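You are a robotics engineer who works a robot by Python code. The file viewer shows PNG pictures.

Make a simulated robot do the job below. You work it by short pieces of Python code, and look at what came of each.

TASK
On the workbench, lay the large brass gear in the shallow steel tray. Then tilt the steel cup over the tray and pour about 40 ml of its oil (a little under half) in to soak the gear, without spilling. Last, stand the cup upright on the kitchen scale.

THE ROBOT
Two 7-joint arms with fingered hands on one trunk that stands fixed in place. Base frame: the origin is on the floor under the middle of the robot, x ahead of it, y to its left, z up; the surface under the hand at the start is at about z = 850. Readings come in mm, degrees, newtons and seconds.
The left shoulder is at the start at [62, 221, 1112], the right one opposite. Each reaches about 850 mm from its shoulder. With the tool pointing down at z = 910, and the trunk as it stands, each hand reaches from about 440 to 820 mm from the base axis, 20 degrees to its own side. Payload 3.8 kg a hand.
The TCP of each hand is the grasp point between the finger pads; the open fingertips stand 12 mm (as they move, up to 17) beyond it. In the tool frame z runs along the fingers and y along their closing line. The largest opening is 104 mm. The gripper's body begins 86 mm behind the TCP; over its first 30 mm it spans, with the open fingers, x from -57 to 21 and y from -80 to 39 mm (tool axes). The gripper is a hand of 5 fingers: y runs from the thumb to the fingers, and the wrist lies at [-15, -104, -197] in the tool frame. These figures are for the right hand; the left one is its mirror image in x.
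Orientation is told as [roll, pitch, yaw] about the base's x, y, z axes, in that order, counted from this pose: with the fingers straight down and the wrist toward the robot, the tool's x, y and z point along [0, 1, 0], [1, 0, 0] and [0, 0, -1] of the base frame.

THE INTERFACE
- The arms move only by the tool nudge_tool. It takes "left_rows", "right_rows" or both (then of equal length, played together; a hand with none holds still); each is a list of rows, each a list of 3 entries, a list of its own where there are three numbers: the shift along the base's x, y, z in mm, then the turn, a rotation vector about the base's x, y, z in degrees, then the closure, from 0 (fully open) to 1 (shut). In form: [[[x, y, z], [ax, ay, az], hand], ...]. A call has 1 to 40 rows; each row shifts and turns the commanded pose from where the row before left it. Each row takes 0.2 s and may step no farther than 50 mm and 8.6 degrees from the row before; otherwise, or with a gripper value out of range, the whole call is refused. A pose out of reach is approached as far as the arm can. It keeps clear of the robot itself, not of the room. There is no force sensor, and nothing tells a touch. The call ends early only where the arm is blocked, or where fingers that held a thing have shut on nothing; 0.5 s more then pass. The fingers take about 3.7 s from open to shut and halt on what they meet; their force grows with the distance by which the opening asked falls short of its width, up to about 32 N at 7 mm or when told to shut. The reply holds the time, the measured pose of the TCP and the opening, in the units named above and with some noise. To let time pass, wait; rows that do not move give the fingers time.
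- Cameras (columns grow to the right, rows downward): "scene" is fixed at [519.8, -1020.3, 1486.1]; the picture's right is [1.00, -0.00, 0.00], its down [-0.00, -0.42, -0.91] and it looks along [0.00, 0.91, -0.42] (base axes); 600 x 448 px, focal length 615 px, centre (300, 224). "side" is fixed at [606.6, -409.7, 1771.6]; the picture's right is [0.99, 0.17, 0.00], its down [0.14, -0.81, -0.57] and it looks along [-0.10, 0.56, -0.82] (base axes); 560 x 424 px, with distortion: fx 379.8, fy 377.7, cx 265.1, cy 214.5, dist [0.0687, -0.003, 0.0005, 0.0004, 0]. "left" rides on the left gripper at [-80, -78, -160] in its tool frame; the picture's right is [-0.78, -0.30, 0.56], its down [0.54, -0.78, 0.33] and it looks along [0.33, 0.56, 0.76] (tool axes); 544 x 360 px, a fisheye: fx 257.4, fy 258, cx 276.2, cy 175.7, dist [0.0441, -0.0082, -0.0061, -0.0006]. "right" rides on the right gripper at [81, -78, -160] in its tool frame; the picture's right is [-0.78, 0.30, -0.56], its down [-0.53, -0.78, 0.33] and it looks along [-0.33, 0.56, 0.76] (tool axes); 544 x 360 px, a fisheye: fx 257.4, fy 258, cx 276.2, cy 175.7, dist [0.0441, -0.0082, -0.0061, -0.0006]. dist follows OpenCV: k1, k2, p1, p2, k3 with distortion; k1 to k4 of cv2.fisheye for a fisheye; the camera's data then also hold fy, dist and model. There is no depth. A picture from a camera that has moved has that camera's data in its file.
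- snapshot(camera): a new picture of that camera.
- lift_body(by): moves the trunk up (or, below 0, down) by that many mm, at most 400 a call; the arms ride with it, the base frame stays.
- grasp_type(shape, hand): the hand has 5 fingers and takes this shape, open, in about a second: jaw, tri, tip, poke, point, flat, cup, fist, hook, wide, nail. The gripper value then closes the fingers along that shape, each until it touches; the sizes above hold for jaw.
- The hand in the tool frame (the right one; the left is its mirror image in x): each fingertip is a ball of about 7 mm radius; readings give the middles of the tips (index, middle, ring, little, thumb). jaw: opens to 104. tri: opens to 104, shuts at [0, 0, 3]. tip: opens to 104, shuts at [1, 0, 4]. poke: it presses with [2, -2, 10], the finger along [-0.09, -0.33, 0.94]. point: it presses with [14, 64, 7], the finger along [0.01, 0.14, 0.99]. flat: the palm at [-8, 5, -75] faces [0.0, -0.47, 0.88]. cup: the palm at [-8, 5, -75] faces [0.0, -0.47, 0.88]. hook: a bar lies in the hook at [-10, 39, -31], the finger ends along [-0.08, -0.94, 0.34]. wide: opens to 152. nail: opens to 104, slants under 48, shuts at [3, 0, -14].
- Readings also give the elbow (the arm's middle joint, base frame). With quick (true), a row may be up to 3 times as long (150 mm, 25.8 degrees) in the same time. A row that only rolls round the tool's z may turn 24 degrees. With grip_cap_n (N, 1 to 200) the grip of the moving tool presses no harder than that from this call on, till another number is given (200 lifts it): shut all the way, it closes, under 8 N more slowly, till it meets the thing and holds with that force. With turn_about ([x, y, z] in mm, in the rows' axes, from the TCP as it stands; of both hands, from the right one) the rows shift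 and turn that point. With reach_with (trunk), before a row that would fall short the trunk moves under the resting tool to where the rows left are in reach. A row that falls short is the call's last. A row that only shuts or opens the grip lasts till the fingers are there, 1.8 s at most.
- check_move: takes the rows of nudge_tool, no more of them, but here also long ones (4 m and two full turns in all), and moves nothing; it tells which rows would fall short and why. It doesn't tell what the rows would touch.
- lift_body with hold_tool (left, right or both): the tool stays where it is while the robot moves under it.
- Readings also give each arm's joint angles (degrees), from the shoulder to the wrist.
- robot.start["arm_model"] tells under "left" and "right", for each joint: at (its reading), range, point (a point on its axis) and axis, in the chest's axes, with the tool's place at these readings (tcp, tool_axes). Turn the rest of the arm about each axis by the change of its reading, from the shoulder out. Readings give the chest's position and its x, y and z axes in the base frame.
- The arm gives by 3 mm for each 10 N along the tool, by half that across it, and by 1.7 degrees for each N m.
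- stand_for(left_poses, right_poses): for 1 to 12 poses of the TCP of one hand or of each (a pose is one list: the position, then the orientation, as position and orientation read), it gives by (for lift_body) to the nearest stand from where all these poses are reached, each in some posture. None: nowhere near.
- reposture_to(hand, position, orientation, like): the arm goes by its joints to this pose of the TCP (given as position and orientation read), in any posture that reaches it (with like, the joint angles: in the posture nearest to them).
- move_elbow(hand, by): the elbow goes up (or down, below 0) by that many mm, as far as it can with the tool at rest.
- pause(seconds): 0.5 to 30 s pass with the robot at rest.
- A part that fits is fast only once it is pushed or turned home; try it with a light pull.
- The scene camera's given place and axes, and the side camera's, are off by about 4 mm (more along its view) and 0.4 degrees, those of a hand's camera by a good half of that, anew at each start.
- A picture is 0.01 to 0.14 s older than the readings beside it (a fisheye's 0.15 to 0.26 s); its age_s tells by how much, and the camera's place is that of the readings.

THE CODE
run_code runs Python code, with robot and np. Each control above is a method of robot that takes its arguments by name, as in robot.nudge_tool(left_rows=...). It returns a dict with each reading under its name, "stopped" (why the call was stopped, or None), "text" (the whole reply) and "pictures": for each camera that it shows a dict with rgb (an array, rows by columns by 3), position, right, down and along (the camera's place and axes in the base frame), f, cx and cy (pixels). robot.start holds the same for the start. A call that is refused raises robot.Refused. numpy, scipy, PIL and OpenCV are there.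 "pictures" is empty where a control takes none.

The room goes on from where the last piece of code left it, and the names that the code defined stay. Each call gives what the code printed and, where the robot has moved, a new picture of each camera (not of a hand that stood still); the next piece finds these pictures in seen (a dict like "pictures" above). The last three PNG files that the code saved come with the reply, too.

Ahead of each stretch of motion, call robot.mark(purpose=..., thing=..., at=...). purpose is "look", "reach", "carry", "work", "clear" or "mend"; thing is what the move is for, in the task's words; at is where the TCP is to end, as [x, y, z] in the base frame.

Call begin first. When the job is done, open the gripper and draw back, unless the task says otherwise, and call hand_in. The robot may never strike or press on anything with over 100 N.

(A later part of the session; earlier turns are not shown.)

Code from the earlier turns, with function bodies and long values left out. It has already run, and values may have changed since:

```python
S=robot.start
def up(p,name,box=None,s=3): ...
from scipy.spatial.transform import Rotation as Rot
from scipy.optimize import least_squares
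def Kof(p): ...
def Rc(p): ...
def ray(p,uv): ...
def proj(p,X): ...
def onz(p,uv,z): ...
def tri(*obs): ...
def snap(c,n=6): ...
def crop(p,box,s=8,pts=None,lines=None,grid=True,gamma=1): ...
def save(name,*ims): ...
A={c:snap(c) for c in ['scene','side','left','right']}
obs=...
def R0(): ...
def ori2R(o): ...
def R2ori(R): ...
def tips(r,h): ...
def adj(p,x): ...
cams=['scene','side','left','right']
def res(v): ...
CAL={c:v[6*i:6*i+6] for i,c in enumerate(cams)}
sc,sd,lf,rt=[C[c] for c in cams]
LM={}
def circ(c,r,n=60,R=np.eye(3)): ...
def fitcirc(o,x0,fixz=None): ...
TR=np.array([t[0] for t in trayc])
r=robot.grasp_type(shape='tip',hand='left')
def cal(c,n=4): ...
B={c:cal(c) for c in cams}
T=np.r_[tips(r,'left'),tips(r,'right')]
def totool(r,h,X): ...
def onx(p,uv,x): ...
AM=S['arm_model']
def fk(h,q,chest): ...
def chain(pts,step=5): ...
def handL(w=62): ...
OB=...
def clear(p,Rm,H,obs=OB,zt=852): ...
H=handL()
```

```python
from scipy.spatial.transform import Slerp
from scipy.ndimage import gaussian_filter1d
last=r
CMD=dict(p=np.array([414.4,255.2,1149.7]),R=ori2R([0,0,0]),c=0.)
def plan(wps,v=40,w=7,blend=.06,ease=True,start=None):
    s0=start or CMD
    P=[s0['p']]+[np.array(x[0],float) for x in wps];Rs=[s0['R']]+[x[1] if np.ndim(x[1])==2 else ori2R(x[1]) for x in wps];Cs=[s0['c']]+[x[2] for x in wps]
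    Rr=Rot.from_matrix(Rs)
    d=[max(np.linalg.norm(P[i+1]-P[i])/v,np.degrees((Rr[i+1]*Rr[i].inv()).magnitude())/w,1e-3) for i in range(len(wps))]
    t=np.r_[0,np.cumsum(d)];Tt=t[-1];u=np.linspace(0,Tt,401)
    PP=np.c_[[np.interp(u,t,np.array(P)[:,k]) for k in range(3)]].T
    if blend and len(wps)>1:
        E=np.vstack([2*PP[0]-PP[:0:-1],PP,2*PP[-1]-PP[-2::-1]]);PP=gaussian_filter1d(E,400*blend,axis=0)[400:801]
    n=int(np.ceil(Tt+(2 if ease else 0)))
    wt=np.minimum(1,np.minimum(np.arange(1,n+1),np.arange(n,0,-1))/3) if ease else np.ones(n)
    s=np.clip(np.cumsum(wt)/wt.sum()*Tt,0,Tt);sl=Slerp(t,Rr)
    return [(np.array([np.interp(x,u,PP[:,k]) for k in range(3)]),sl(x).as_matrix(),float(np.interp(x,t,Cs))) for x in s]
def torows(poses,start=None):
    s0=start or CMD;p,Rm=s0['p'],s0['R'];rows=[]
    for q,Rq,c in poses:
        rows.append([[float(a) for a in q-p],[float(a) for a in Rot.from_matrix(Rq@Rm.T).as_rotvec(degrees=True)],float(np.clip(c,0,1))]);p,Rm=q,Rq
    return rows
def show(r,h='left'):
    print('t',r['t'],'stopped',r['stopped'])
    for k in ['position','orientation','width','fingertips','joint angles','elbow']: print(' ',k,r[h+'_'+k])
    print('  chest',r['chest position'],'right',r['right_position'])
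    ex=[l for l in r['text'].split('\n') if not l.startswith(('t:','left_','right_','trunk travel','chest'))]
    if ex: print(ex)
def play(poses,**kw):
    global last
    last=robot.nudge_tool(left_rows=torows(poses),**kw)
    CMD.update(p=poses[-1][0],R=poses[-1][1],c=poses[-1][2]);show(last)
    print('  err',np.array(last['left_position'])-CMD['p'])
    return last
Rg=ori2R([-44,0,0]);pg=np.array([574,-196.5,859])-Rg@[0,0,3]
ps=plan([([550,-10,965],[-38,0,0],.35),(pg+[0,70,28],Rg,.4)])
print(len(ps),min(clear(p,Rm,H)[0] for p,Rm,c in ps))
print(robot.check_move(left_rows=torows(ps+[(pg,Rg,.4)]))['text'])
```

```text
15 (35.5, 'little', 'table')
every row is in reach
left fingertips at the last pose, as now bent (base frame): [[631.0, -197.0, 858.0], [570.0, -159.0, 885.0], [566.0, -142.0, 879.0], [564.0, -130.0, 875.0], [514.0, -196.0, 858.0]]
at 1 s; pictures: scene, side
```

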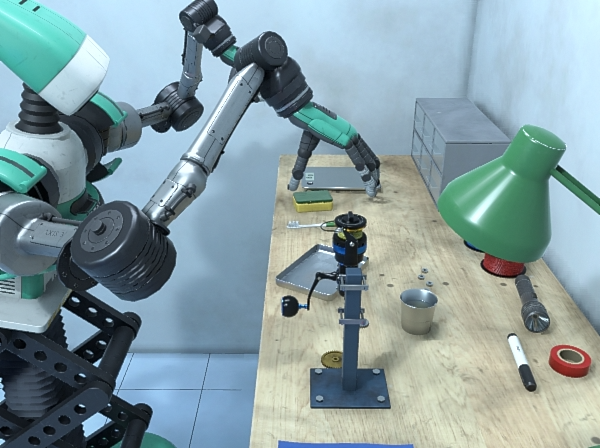

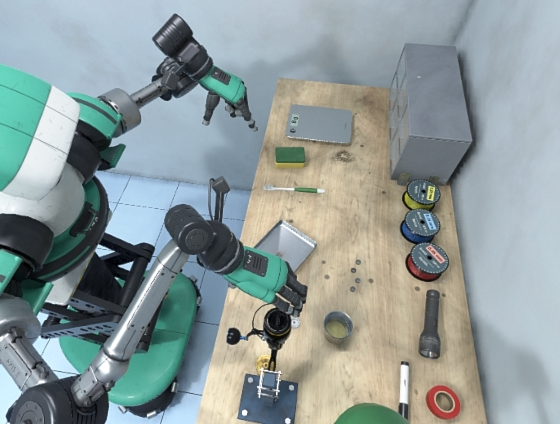

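```python
RG=np.array(AM['left']['range'])
def ik(p,Rm,q0,chest,wq=.02):
    def f(q):
        a,b,_,_=fk('left',q,chest)
        return np.r_[a-p,3*Rot.from_matrix(b@Rm.T).as_rotvec(degrees=True),wq*(q-q0)]
    s=least_squares(f,np.clip(q0,RG[:,0]+.1,RG[:,1]-.1),bounds=(RG[:,0],RG[:,1]));return s.x,np.linalg.norm(s.fun[:6])
def simik(poses,every=3,q=None):
    q=np.array(last['left_joint angles']) if q is None else q;lo=1e9
    for i,(p,Rm,c) in enumerate(poses):
        q,e=ik(p,Rm,q,last);pts=fk('left',q,last)[2];lo=min(lo,pts[3,2])
        if i%every==0 or i==len(poses)-1: print(i,q,round(e,1),'elb',pts[3],'wr',pts[5])
    return q,lo
q,lo=simik(ps+[(pg,Rg,.4)])
if lo>960:
    robot.mark(purpose='reach',thing='large brass gear',at=[574,-194,861])
    r=play(ps)
```

```text
0 [  86.5   61.3  -27.3  124.3   80.1 -113.7   49.1] 0.0 elb [ 215.5  469.4 1101.2] wr [ 314.8  265.4 1339.9]
3 [  78.1   54.8  -31.8  125.8   73.  -101.9   59.4] 0.0 elb [ 238.5  449.4 1066.8] wr [ 353.7  226.3 1279.7]
6 [ 69.5  45.8 -38.7 122.8  61.1 -87.5  67.1] 0.0 elb [ 259.6  416.2 1020.8] wr [ 397.4  179.7 1203.8]
9 [ 62.   35.  -45.1 113.9  49.2 -71.5  71.4] 0.0 elb [271.5 370.  972.5] wr [ 439.7  128.3 1119.9]
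12 [ 58.7  21.5 -52.5 101.   37.1 -60.3  75. ] 0.0 elb [282.8 304.9 939.2] wr [ 463.1   50.6 1045.2]
15 [ 58.5   5.4 -58.6  83.8  26.1 -52.7  79.1] 0.0 elb [290.  221.8 928. ] wr [469.6 -46.5 992.6]
at 1 s; pictures: none, as the robot has not moved
```

```python
robot.mark(purpose='reach',thing='large brass gear',at=[574,-194,861])
r=play(ps)
B={c:cal(c) for c in cams};B1=B;r1=r
T=tips(r,'left');L=[circ([574,-197,855.5],23.2)]
save('a.png',crop(B['scene'],(230,190,420,400),5,pts=T,gamma=.8))
save('b.png',crop(B['left'],(150,0,480,330),3,pts=np.r_[T,OB['lever'][:,:3]],lines=L,gamma=.8))
save('c.png',crop(B['right'],(0,120,280,360),4,pts=T,lines=L,gamma=.8))
```

```text
t 4.5 stopped None
  position [573.7, -125.8, 889.4]
  orientation [-43.9, 0.2, -0.2]
  width 63.5
  fingertips [[0.5, 37.6, 4.4], [8.3, -4.0, -47.2], [25.2, -7.3, -56.2], [36.0, -8.4, -61.1], [0.1, -38.9, 2.6]]
  joint angles [63.8, 19.9, -61.8, 95.2, 36.4, -52.9, 81.7]
  elbow [296.1, 296.6, 955.3]
  chest [22.4, -1.4, 1119.7] right [563.6, -141.9, 1138.5]
["left joints allow a turn about the tool's z of: [40.0, -120.0]"]
  err [-0.3 -1.4  0.2]
at 4 s; pictures: scene, left, side, a.png, b.png, c.png
```

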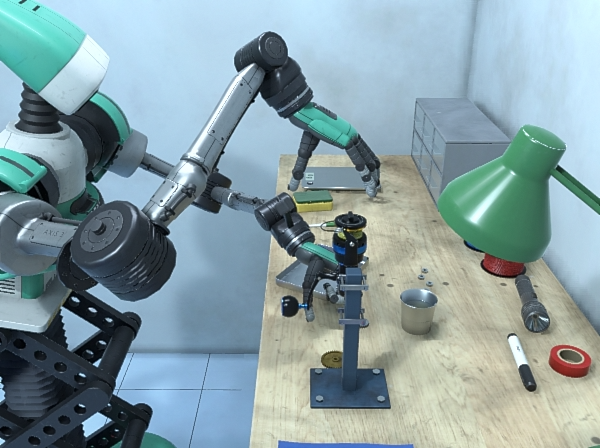

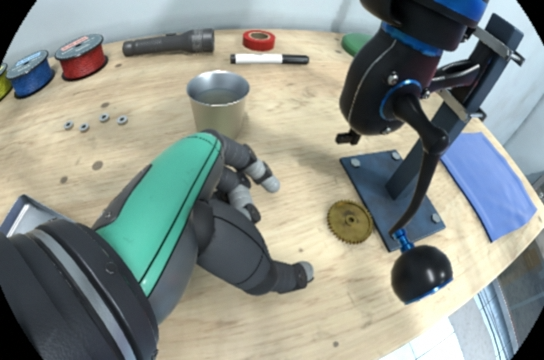

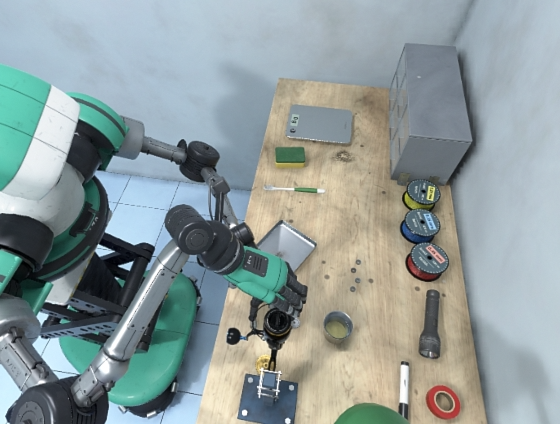

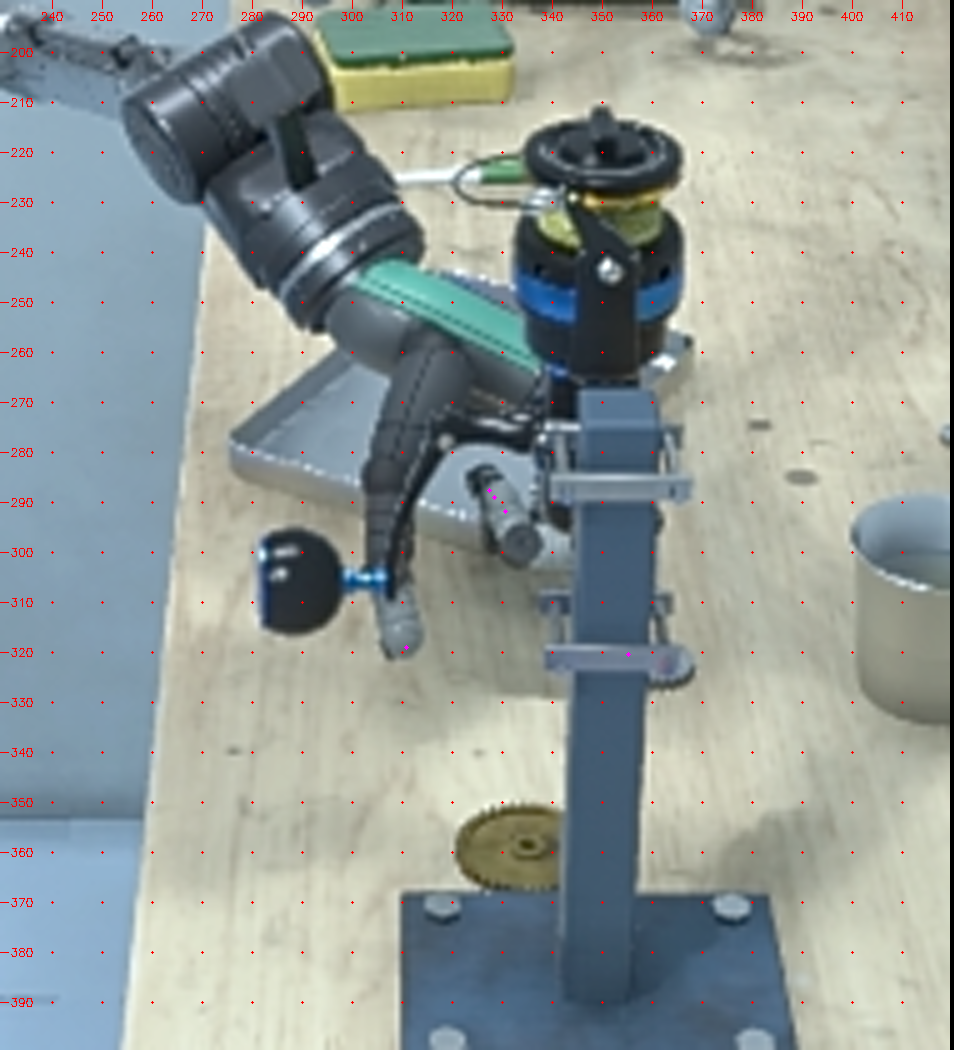

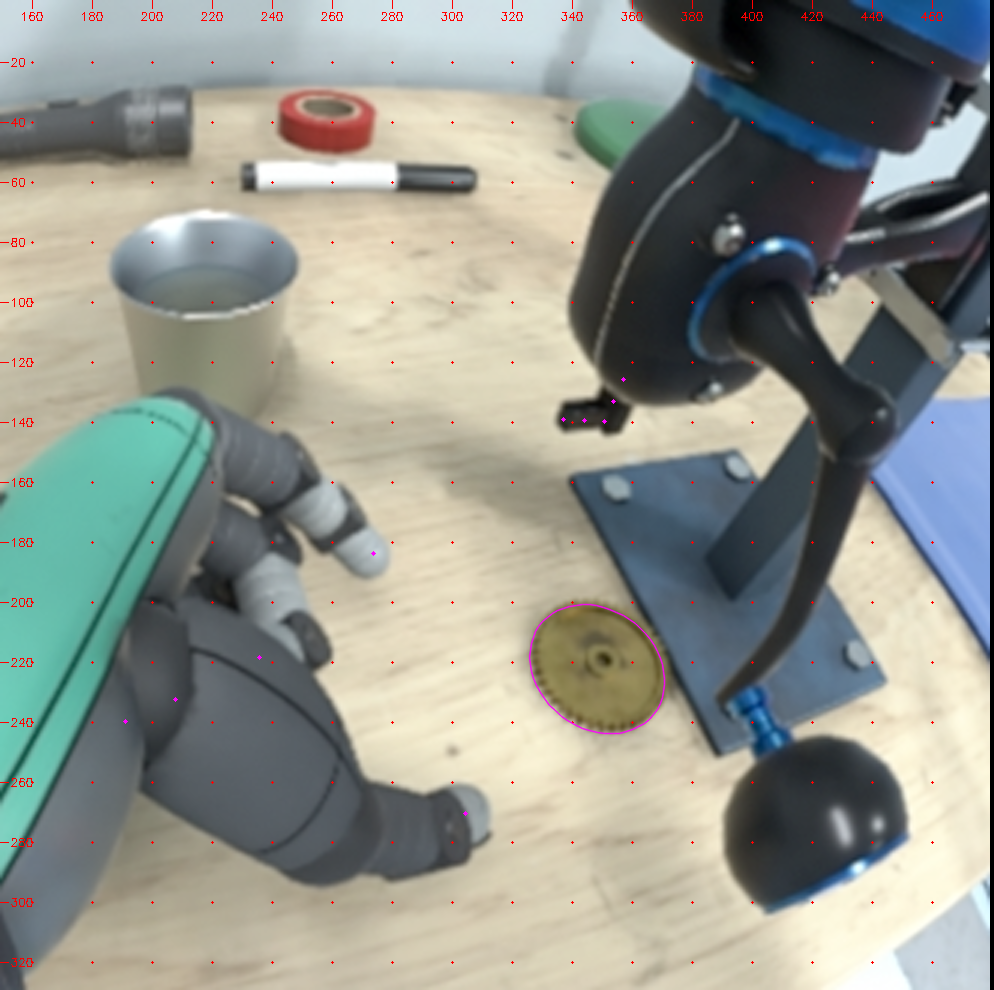

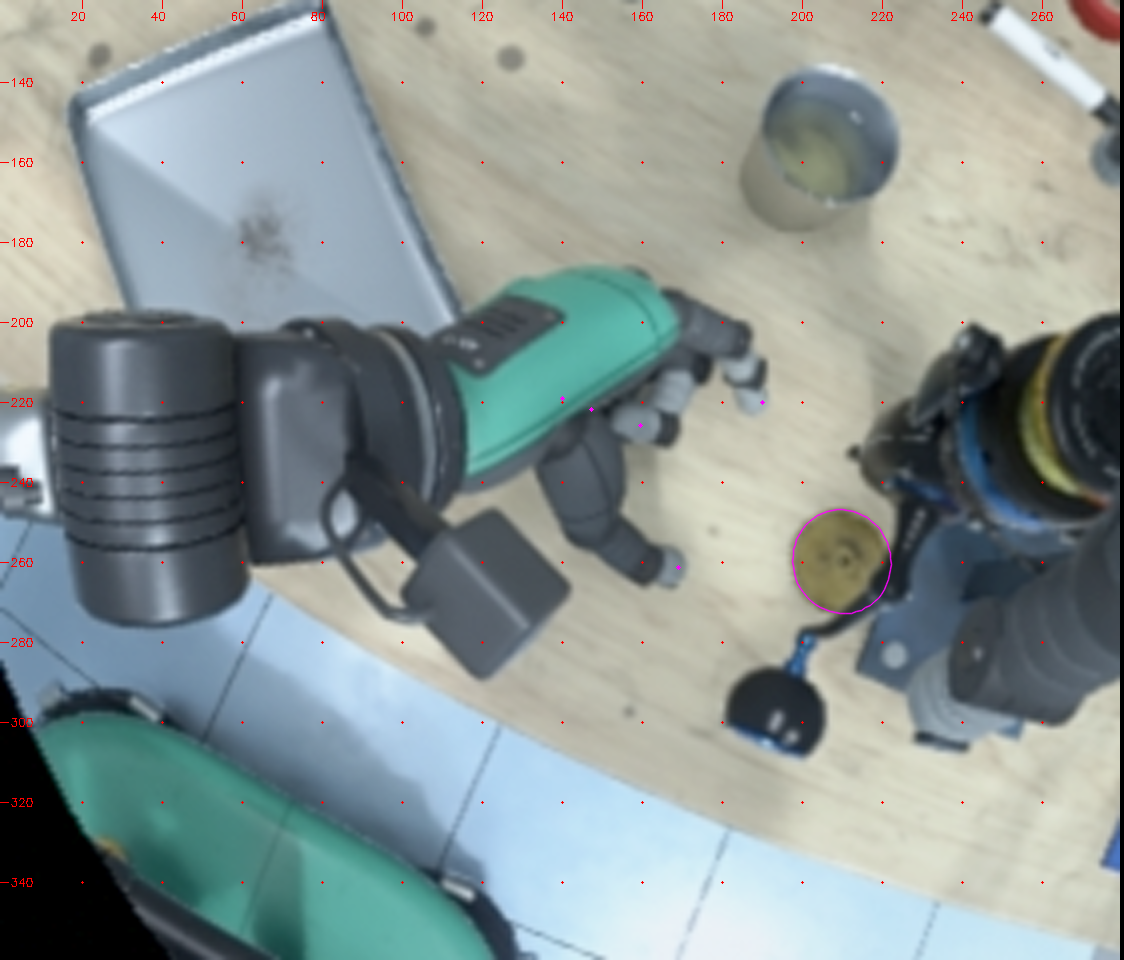

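```python
save('a.png',crop(B['left'],(320,140,450,260),9,gamma=.7))
save('b.png',crop(B['left'],(50,60,260,185),6,gamma=1,pts=[LM[k] for k in ['spotA','spotB','spotC','nut1','nut2','nut3']]))
save('c.png',crop(B['scene'],(296,275,345,325),12,pts=T,gamma=.7),crop(B['right'],(130,180,200,275),10,pts=T,gamma=.7))
for k,o in dict(tt=dict(scene=(309.7,317),right=(166.5,261),left=(303.5,270.5)),it=dict(right=(187,219),left=(271.5,184)),mDIP=dict(scene=(333.5,298),right=(165,227),left=(251,213)),iPIP=dict(right=(182,204),left=(246,156)),iMCP=dict(right=(163,196),left=(209,145)),tMCP=dict(scene=(308,283),right=(147,249),left=(250,270)),tb=dict(scene=(316,262),right=(143,228),left=(205,225))).items():
    X,e=tri(*[(B[c],uv) for c,uv in o.items()]);print(k,totool(r,'left',X),e)
```

```text
tt [  0.5 -40.3  -1.1] [array([ 0.2, -0.2]), array([0.9, 0.1]), array([-1.2,  2. ])]
it [-0.6 33.6 -4.3] [array([0.4, 0.6]), array([-1.4, -0.3])]
mDIP [  5.7   0.7 -35.7] [array([-0.2, -0.1]), array([1. , 0.1]), array([-1.9,  1.1])]
iPIP [ -5.6  41.1 -39.9] [array([0.8, 0.8]), array([-2.3, -0.2])]
iMCP [ -6.8  25.5 -82.8] [array([2.4, 1.8]), array([-7.3,  0.5])]
tMCP [ -2.4 -43.7 -60.4] [array([ 0.1, -0.1]), array([ 0.3, -0.8]), array([1.2, 2.7])]
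tb [-11.9 -29.5 -95.8] [array([0.3, 0. ]), array([0.2, 1. ]), array([-2.2, -0.6])]
at 4 s; pictures: a.png, b.png, c.png
```

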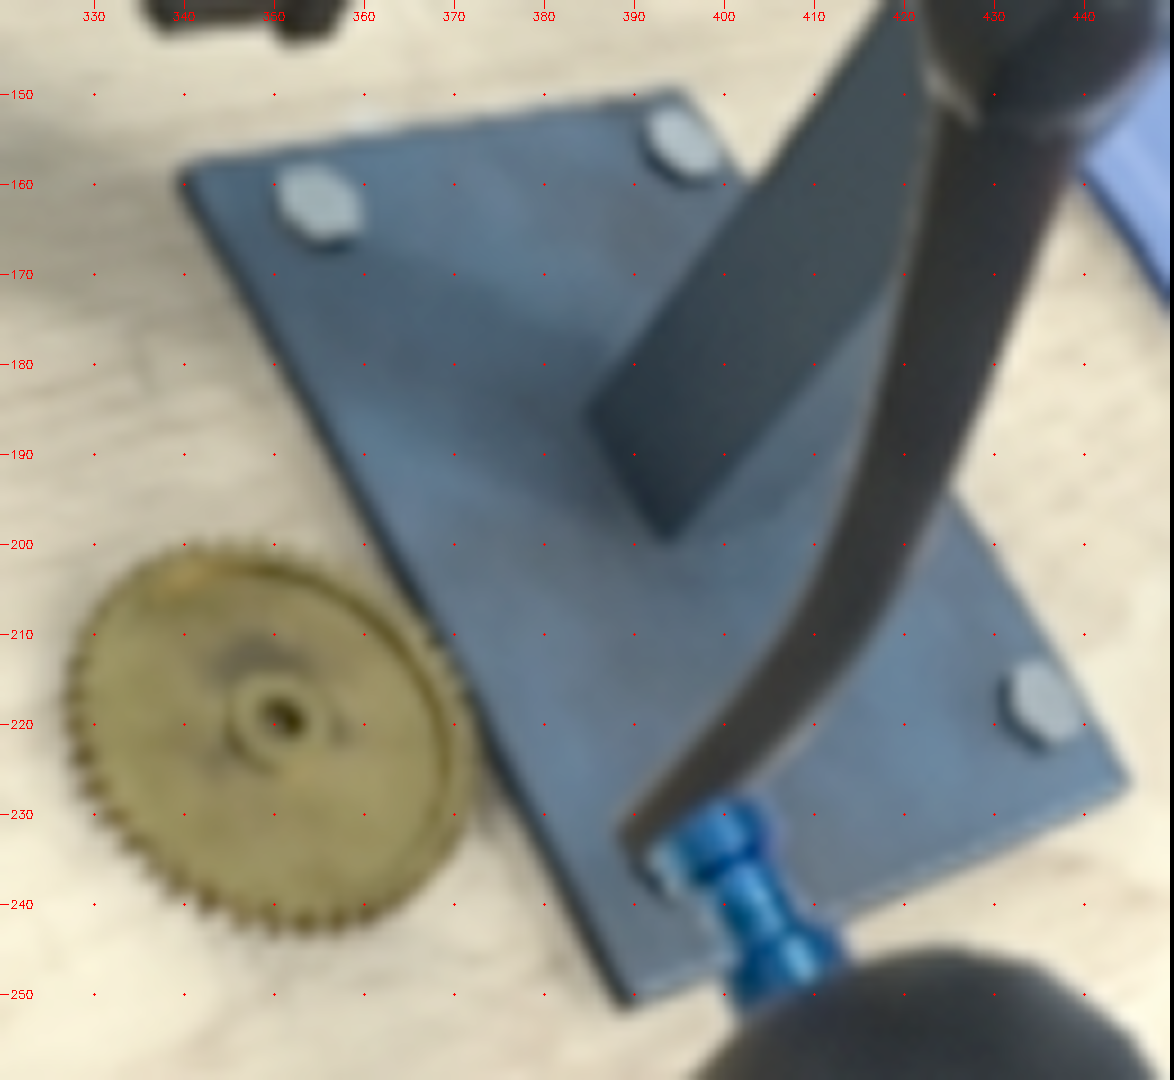

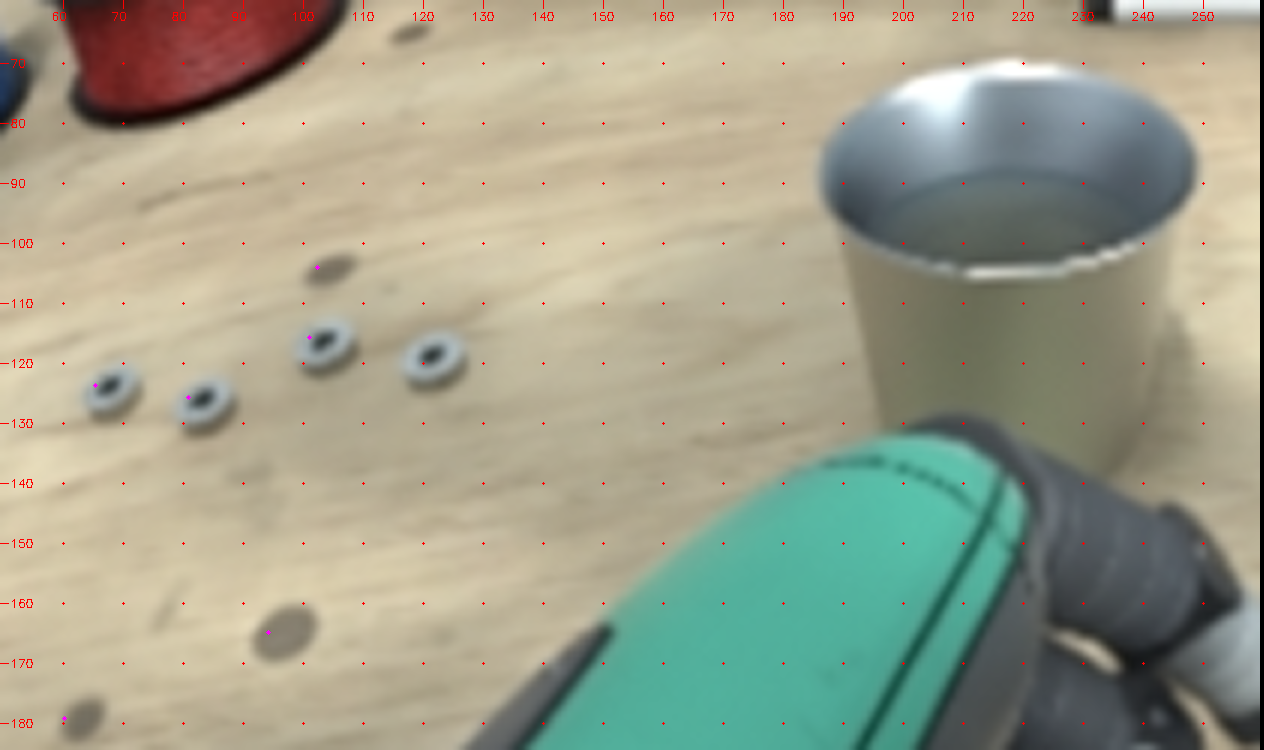

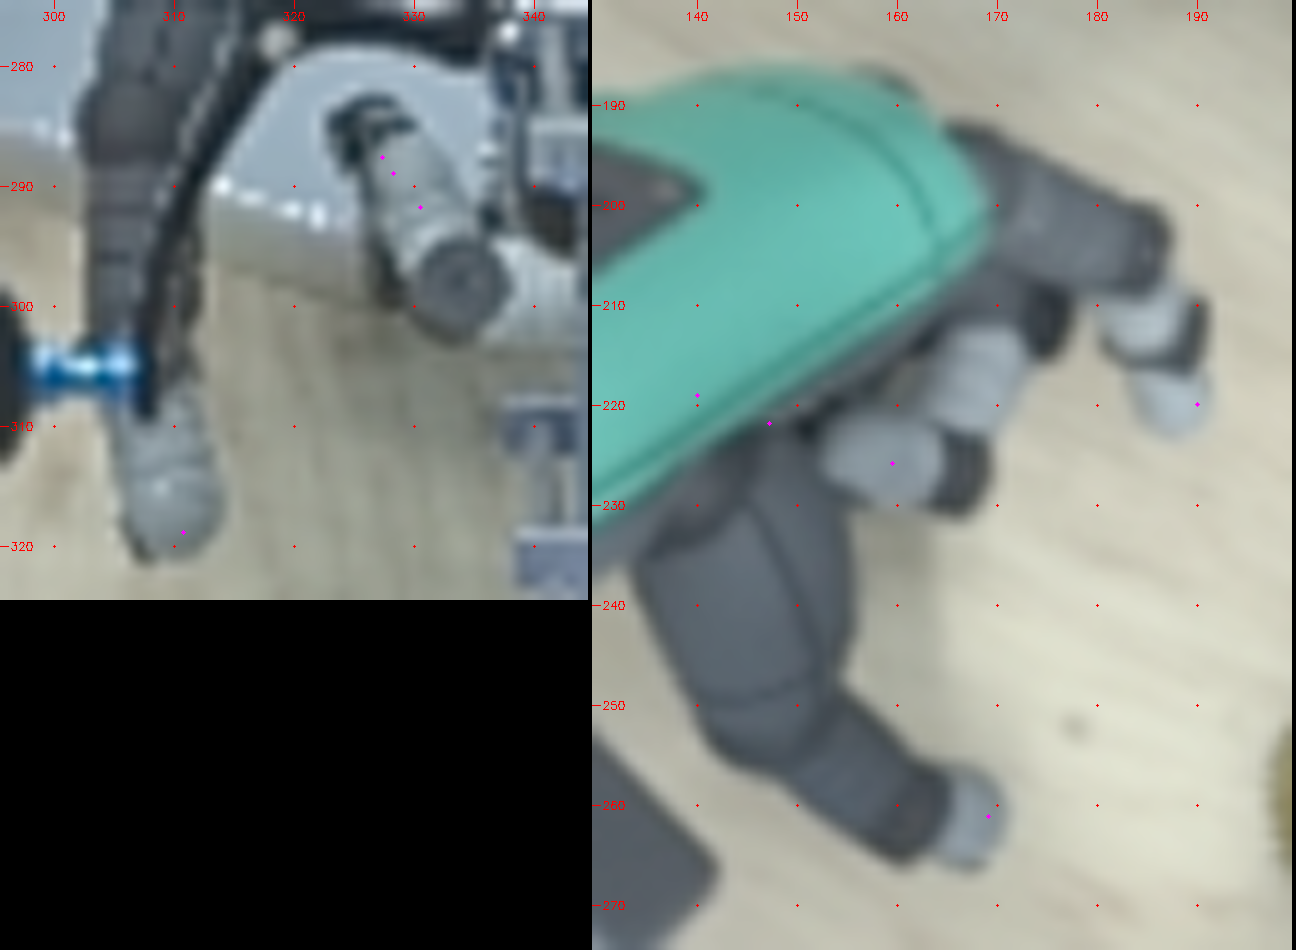

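```python
V={c:(c,A[c]) for c in cams}
V['l1']=('left',snap('left',4));print(V['l1'][1]['position'])
for k,uv in dict(gearhub=(351,219),bolt2=(355.2,162),bolt4=(395.6,155.3),bolt3=(435.8,217.3),c2=(340.3,157.3),c1=(390,251),spot=(300,249.2),spotA=(63.3,179.2),spotB=(96.8,165),spotC=(104.5,104.3),nut1=(67.8,123.6),nut2=(83.3,125.8),nut3=(103.4,116.1)).items(): obs[k]['l1']=uv
def bundle():
    global CAL,LM,VC,ZT
    names=[k for k in obs if k not in('knob','reeltop','crankelbow','crankend')]
    hv=[k for k in V if V[k][0]=='left']
    X0=np.array([tri(*[(adj(V[c][1],CAL[V[c][0]]),uv) for c,uv in obs[k].items()])[0] for k in names])
    n0=25+6*len(hv)
    def views(v):
        return {k:adj(p,v[6*cams.index(c):][:6]+(v[25+6*hv.index(k):][:6] if k in hv else 0)) for k,(c,p) in V.items()}
    idx={c:[i for i,k in enumerate(names) if c in obs[k]] for c in V}
    uvs={c:np.array([obs[names[i]][c] for i in idx[c]]) for c in V}
    sp=[i for i,k in enumerate(names) if k.startswith('spot')]
    def res(v):
        r=[];Cc=views(v);X=v[n0:].reshape(-1,3)
        for i in range(4): r.append(v[6*i:6*i+6]/((1 if i<2 else .6)*np.array([2.5,2.5,4,.25,.25,.25])))
        r.append([(v[24]-850)/4]);r.append((v[25:n0].reshape(-1,6)/[.3,.3,.3,.06,.06,.06]).ravel())
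        for c in V: r.append(((proj(Cc[c],X[idx[c]])-uvs[c])/.25).ravel())
        r.append((X[sp,2]-v[24])/.1)
        return np.concatenate(r)
    s=least_squares(res,np.r_[np.concatenate([CAL[c] for c in cams]),851,np.zeros(6*len(hv)),X0.ravel()],loss='soft_l1')
    v=s.x;CAL={c:v[6*i:6*i+6] for i,c in enumerate(cams)};VC=views(v);ZT=v[24]
    sd_=np.sqrt(np.diag(np.linalg.inv(s.jac.T@s.jac)))
    LM.update(dict(zip(names,v[n0:].reshape(-1,3))))
    with np.printoptions(precision=2): print(CAL,'zt',ZT,'+-',sd_[24],'rms',np.sqrt(np.mean(s.fun**2)),sd_[n0:n0+3]);print(v[25:n0].reshape(-1,6))
bundle()
for k in ['gearhub','c1','c2','spot','smallhub']: print(k,LM[k])
l1=VC['l1']
print(fitcirc([(l1,[(326.6,217),(344,199.8),(371.8,224),(354,243.6),(331,206),(336,236),(362,205.5),(366,238)])],[575,-197,855,23],fixz=ZT+2.5))
print('lever',tri((VC['right'],(212.5,232.5)),(VC['left'],(494.5,28)),(l1,(337.5,138))))
print('crankend',tri((VC['right'],(201,278)),(VC['scene'],(307.8,307)),(l1,(393,233))))
```

```text
[ 496.   -70.8 1059.9]
{'scene': array([-0.97,  2.55, -7.45, -0.06,  0.14,  0.15]), 'side': array([ 0.41,  1.17, -1.62,  0.29, -0.23, -0.07]), 'left': array([-2.08, -0.24, -0.06,  0.1 ,  0.2 ,  0.14]), 'right': array([ 2.37,  1.13, -0.54,  0.02, -0.07,  0.  ])} zt 850.528726152988 +- 1.9232390679932134 rms 0.558118965959008 [1.45 1.66 1.91]
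[[-0.   -0.05  0.13  0.02  0.02  0.03]
 [-0.05  0.04 -0.13 -0.01  0.   -0.01]]
gearhub [ 575.6 -199.8  855.7]
c1 [ 532.9 -224.6  855.1]
c2 [ 651.5 -224.9  855.5]
spot [ 561.4 -141.8  850.5]
smallhub [627.2 -91.1 856.2]
(array([ 575.5, -199.8,  853. ,   24. ]), np.float64(0.6580829755523716))
lever (array([ 591.4, -156. ,  954.6]), [array([-0.2, -0. ]), array([-0.4, -0.1]), array([1.5, 0.4])])
crankend (array([ 528.8, -171.7,  937. ]), [array([-0.5, -0.5]), array([-0.7,  0.3]), array([ 0.8, -1.7])])
at 4 s; pictures: none, as the robot has not moved
```

```python
for k in OB: OB[k][:,:3]+=[1,-1.7,-1]
Rg=ori2R([-44,-1,0]);tm=np.array([.3,-.65,3.5])
pg=np.array([575.3,-198.3,860])-Rg@tm
ps=plan([(pg+[0,22,3],Rg,.4),(pg,Rg,.42)],v=14)
print(len(ps),clear(pg,Rg,H,zt=850)[:4],min(clear(p,Rm,H,zt=850)[0] for p,Rm,c in ps))
robot.mark(purpose='reach',thing='large brass gear',at=[float(x) for x in pg])
r=play(ps)
B={c:cal(c) for c in cams};B2=B;r2=r
T=tips(r,'left');L=[circ([575.5,-199.8,853],24)];print(T)
save('a.png',crop(B['scene'],(270,260,390,390),8,pts=T,gamma=.8))
save('b.png',crop(B['left'],(140,70,400,310),4,pts=np.r_[T,OB['lever'][:,:3]],lines=L,gamma=.8))
save('c.png',crop(B['right'],(130,190,260,320),8,pts=T,lines=L,gamma=.8))
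```

```text
Traceback (most recent call last):
  File "code15", line 2, in <module>
    for k in OB: OB[k][:,:3]+=[1,-1.7,-1]
                 ^^^^^^^^^^^^^^^^^^^^^^^^
numpy._core._exceptions._UFuncOutputCastingError: Cannot cast ufunc 'add' output from dtype('float64') to dtype('int64') with casting rule 'same_kind'
at 4 s; pictures: none, as the robot has not moved
```

```python
for k in ['knob','post','cup','tray','sgear']:
    OB[k]=OB[k].astype(float);OB[k][:,:3]+=[1,-1.7,-1]
Rg=ori2R([-44,-1,0]);tm=np.array([.3,-.65,3.5])
pg=np.array([575.3,-198.3,860])-Rg@tm
ps=plan([(pg+[0,22,3],Rg,.4),(pg,Rg,.4)],v=14)
print(len(ps),clear(pg,Rg,H,zt=850)[:4],min(clear(p,Rm,H,zt=850)[0] for p,Rm,c in ps))
robot.mark(purpose='reach',thing='large brass gear',at=[float(x) for x in pg])
r=play(ps)
B={c:cal(c) for c in cams};B2=B;r2=r
T=tips(r,'left');L=[circ([575.5,-199.8,853],24)];print(T)
save('a.png',crop(B['scene'],(270,260,390,390),8,pts=T,gamma=.8))
save('b.png',crop(B['left'],(140,70,400,310),4,pts=np.r_[T,OB['lever'][:,:3]],lines=L,gamma=.8))
save('c.png',crop(B['right'],(130,190,260,320),8,pts=T,lines=L,gamma=.8))
```

```text
8 [(7.9, 'palm', 'lever'), (10.4, 'index', 'lever'), (11.0, 'little', 'table'), (14.0, 'thumb', 'crank')] (7.9, 'palm', 'lever')
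t 6.6 stopped None
  position [574.4, -197.1, 862.8]
  orientation [-43.9, -1.1, 0.0]
  width 63.8
  fingertips [[0.5, 37.6, 4.4], [8.3, -4.0, -47.2], [25.2, -7.3, -56.2], [36.0, -8.4, -61.1], [0.1, -38.9, 2.6]]
  joint angles [63.9, 7.7, -65.6, 83.6, 27.4, -50.0, 85.8]
  elbow [304.5, 232.9, 947.1]
  chest [22.4, -1.4, 1119.6] right [563.6, -142.0, 1138.6]
["left joints allow a turn about the tool's z of: [40.0, -90.0]"]
  err [-1.5 -1.   0.1]
[[ 612.1 -199.8  860. ]
 [ 569.9 -158.4  891. ]
 [ 566.7 -140.   885.7]
 [ 565.6 -128.8  881.7]
 [ 535.5 -198.8  860.1]]
at 7 s; pictures: scene, left, side, a.png, b.png, c.png
```

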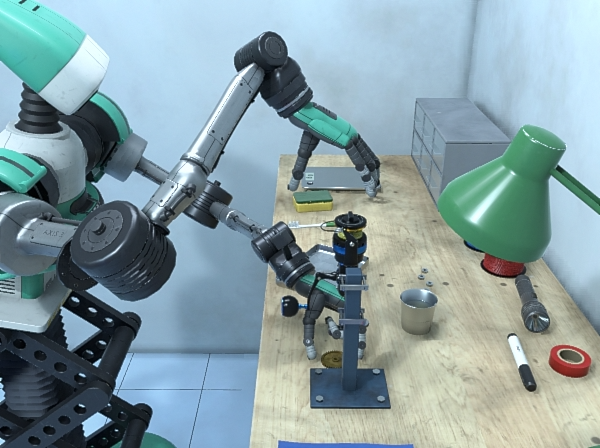

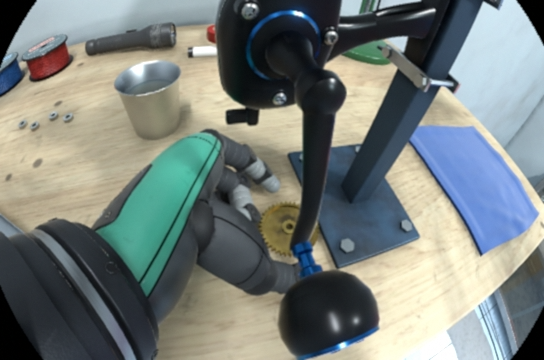

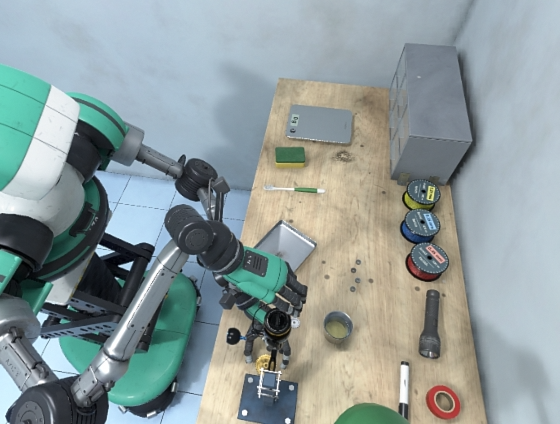

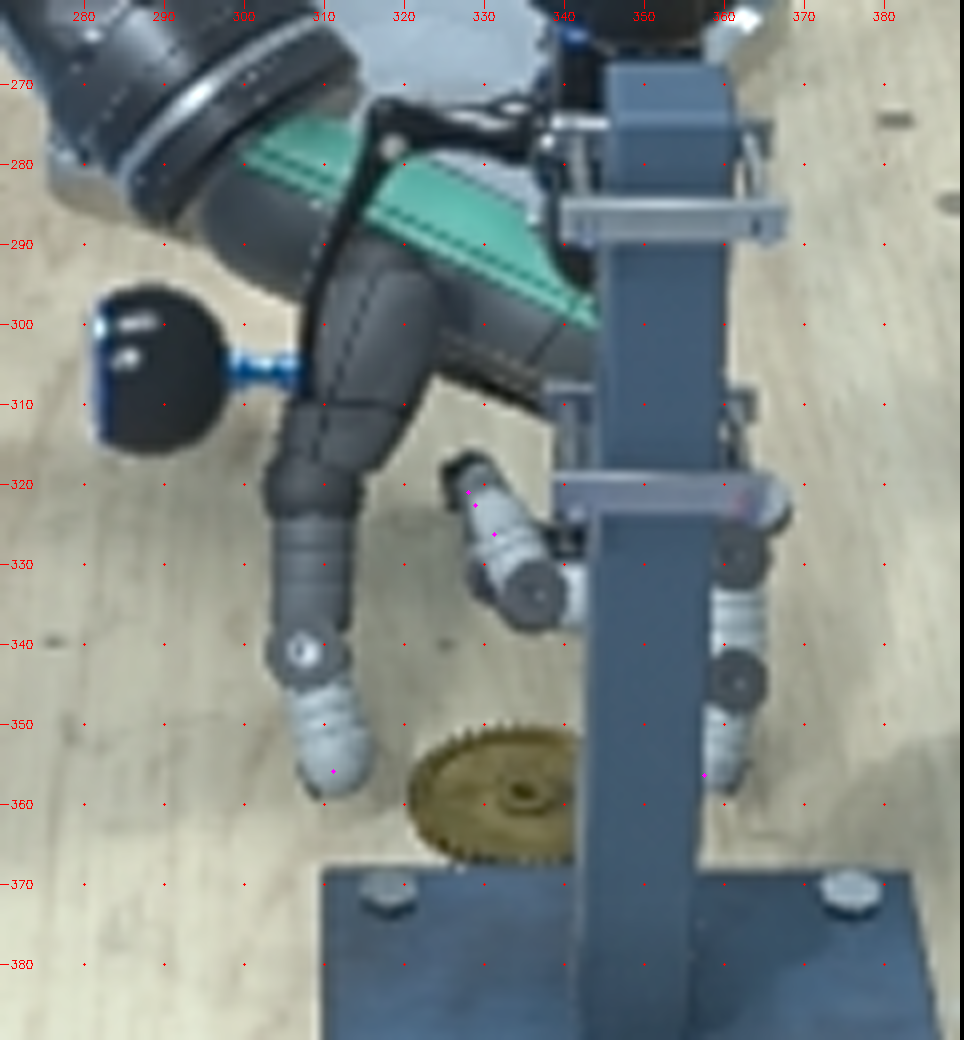

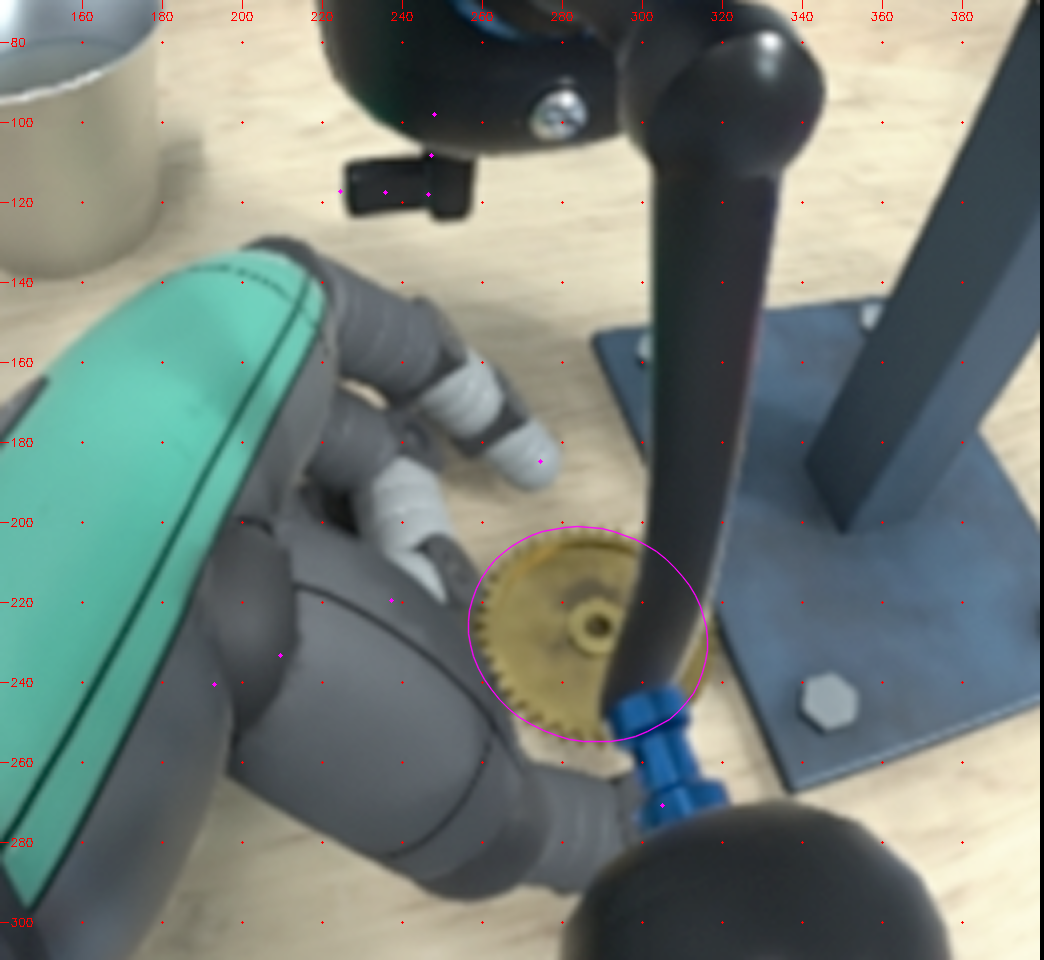

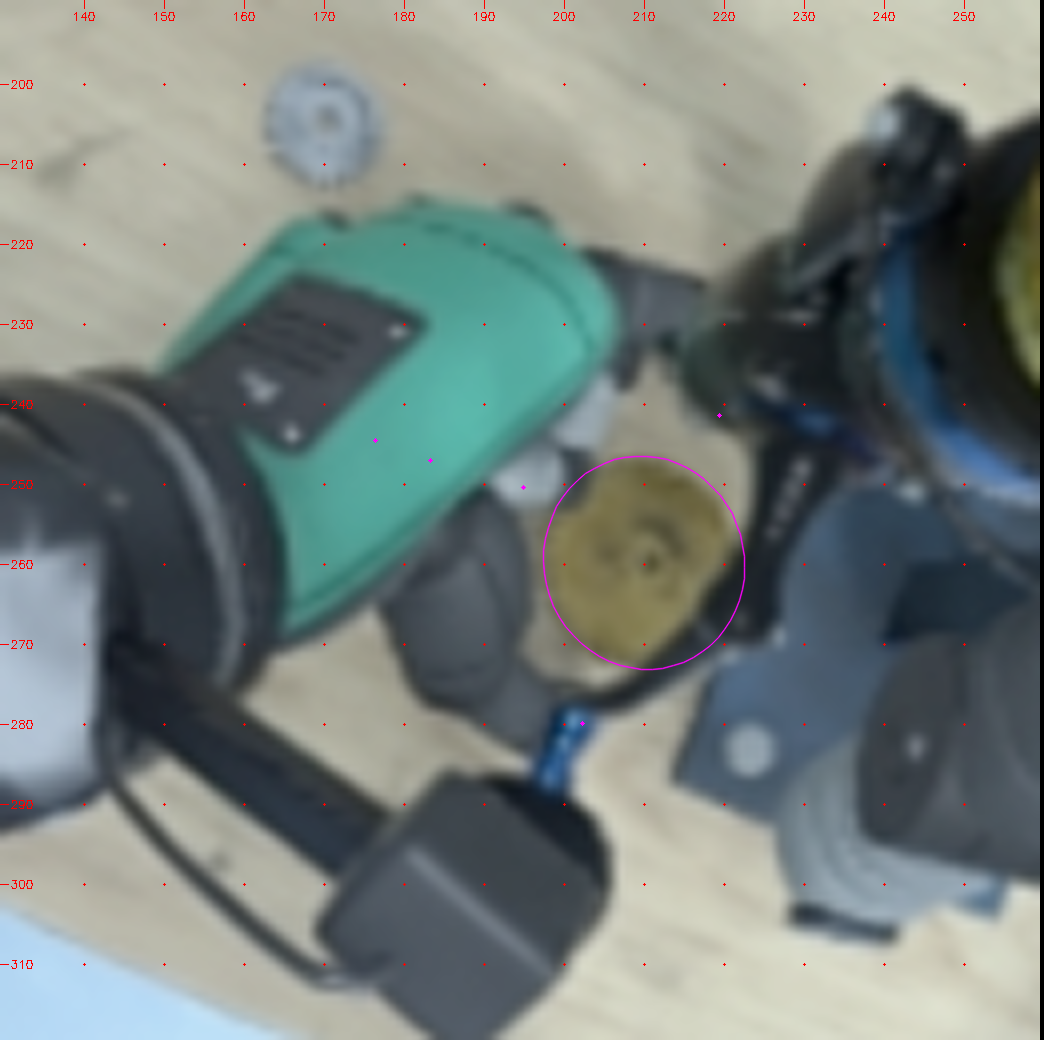

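```python
p0=CMD['p'].copy()
r=play([(p0+[.5,-1,-2.5],Rg,.44),(p0+[1,-1.5,-4.5],Rg,.47)])
T=tips(r,'left');print(T)
B={c:cal(c) for c in ['scene','left','side']}
save('a.png',crop(B['scene'],(295,325,375,380),10,pts=T,gamma=.8),crop(B['side'],(235,335,300,385),10,pts=T,gamma=.8))
save('b.png',crop(B['left'],(220,150,340,300),6,pts=T,lines=L,gamma=.8))
```

```text
t 7.5 stopped None
  position [576.5, -198.3, 861.3]
  orientation [-44.2, -1.0, 0.2]
  width 52.1
  fingertips [[0.6, 35.2, 4.1], [9.0, -4.5, -48.8], [25.2, -7.3, -56.2], [36.6, -7.4, -61.8], [-3.2, -34.6, 3.1]]
  joint angles [63.7, 7.3, -65.6, 82.8, 27.3, -49.3, 85.7]
  elbow [302.3, 235.2, 946.6]
  chest [22.2, -1.2, 1119.7] right [563.4, -141.8, 1138.5]
["left joints allow a turn about the tool's z of: [40.0, -90.0]"]
  err [-0.4 -0.7  3.1]
[[ 611.8 -200.6  858.6]
 [ 571.4 -157.8  889.9]
 [ 568.6 -141.1  883.9]
 [ 568.5 -129.   880. ]
 [ 541.9 -202.9  860.7]]
at 7 s; pictures: scene, left, side, a.png, b.png
```

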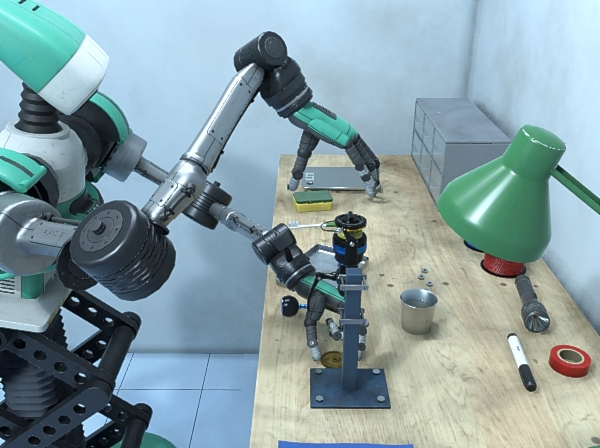

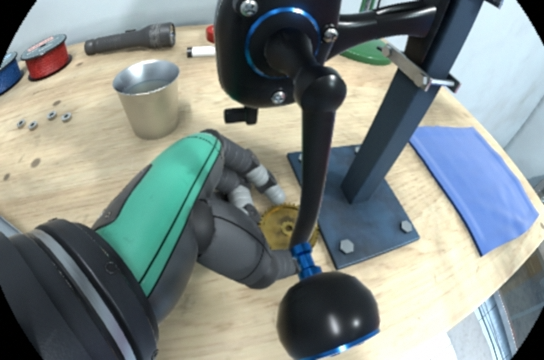

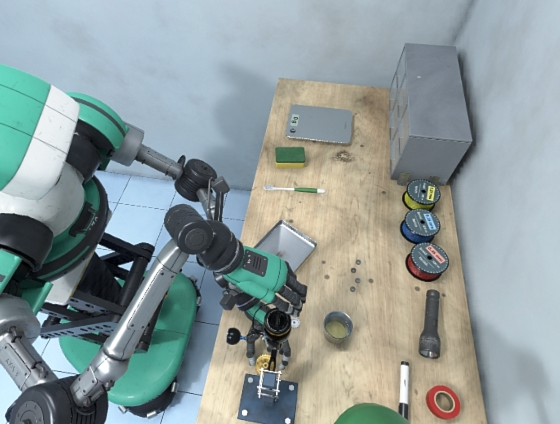

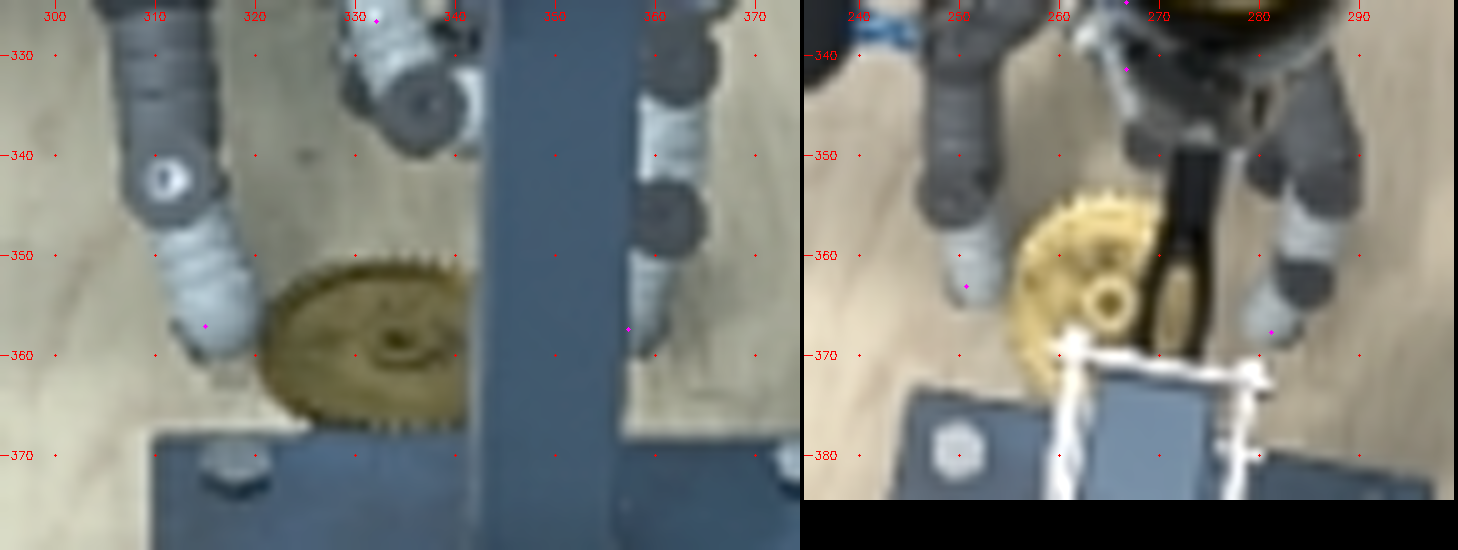

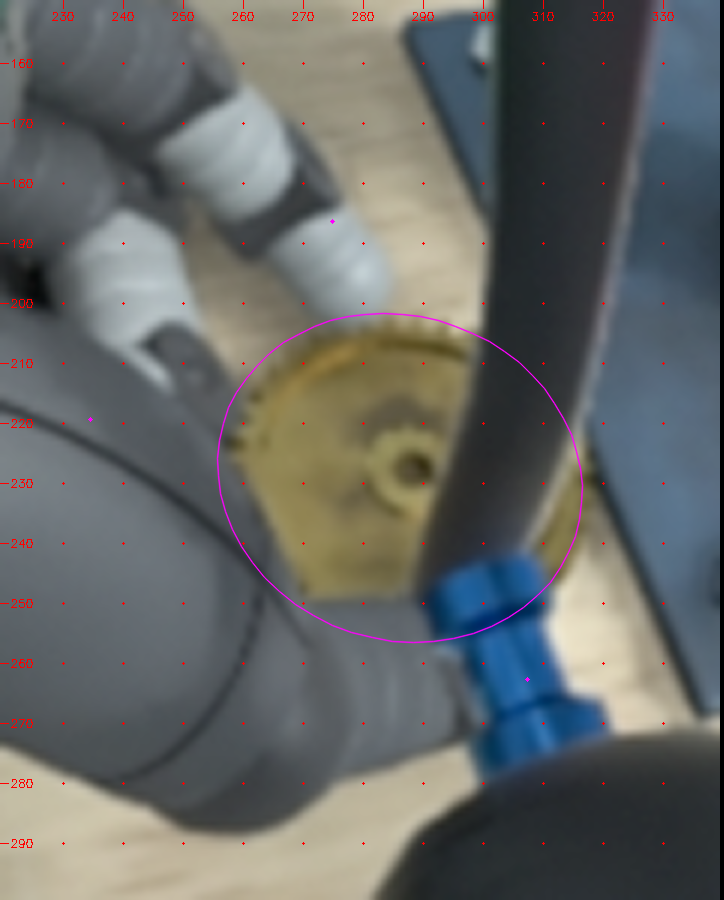

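```python
def rd():
    r=robot.snapshot(camera='left');return r
r=rd();print(r['text'])
B={c:cal(c) for c in ['scene','left','side','right']}
if 'left_fingertips' in r: T=tips(r,'left');print(T)
save('a.png',crop(B['scene'],(275,285,375,380),10,pts=T,gamma=.8),crop(B['side'],(235,335,300,385),10,pts=T,gamma=.8))
save('b.png',crop(B['left'],(220,150,340,300),6,pts=T,lines=L,gamma=.8))
```

```text
taken
at 7 s; pictures: a.png, b.png
```

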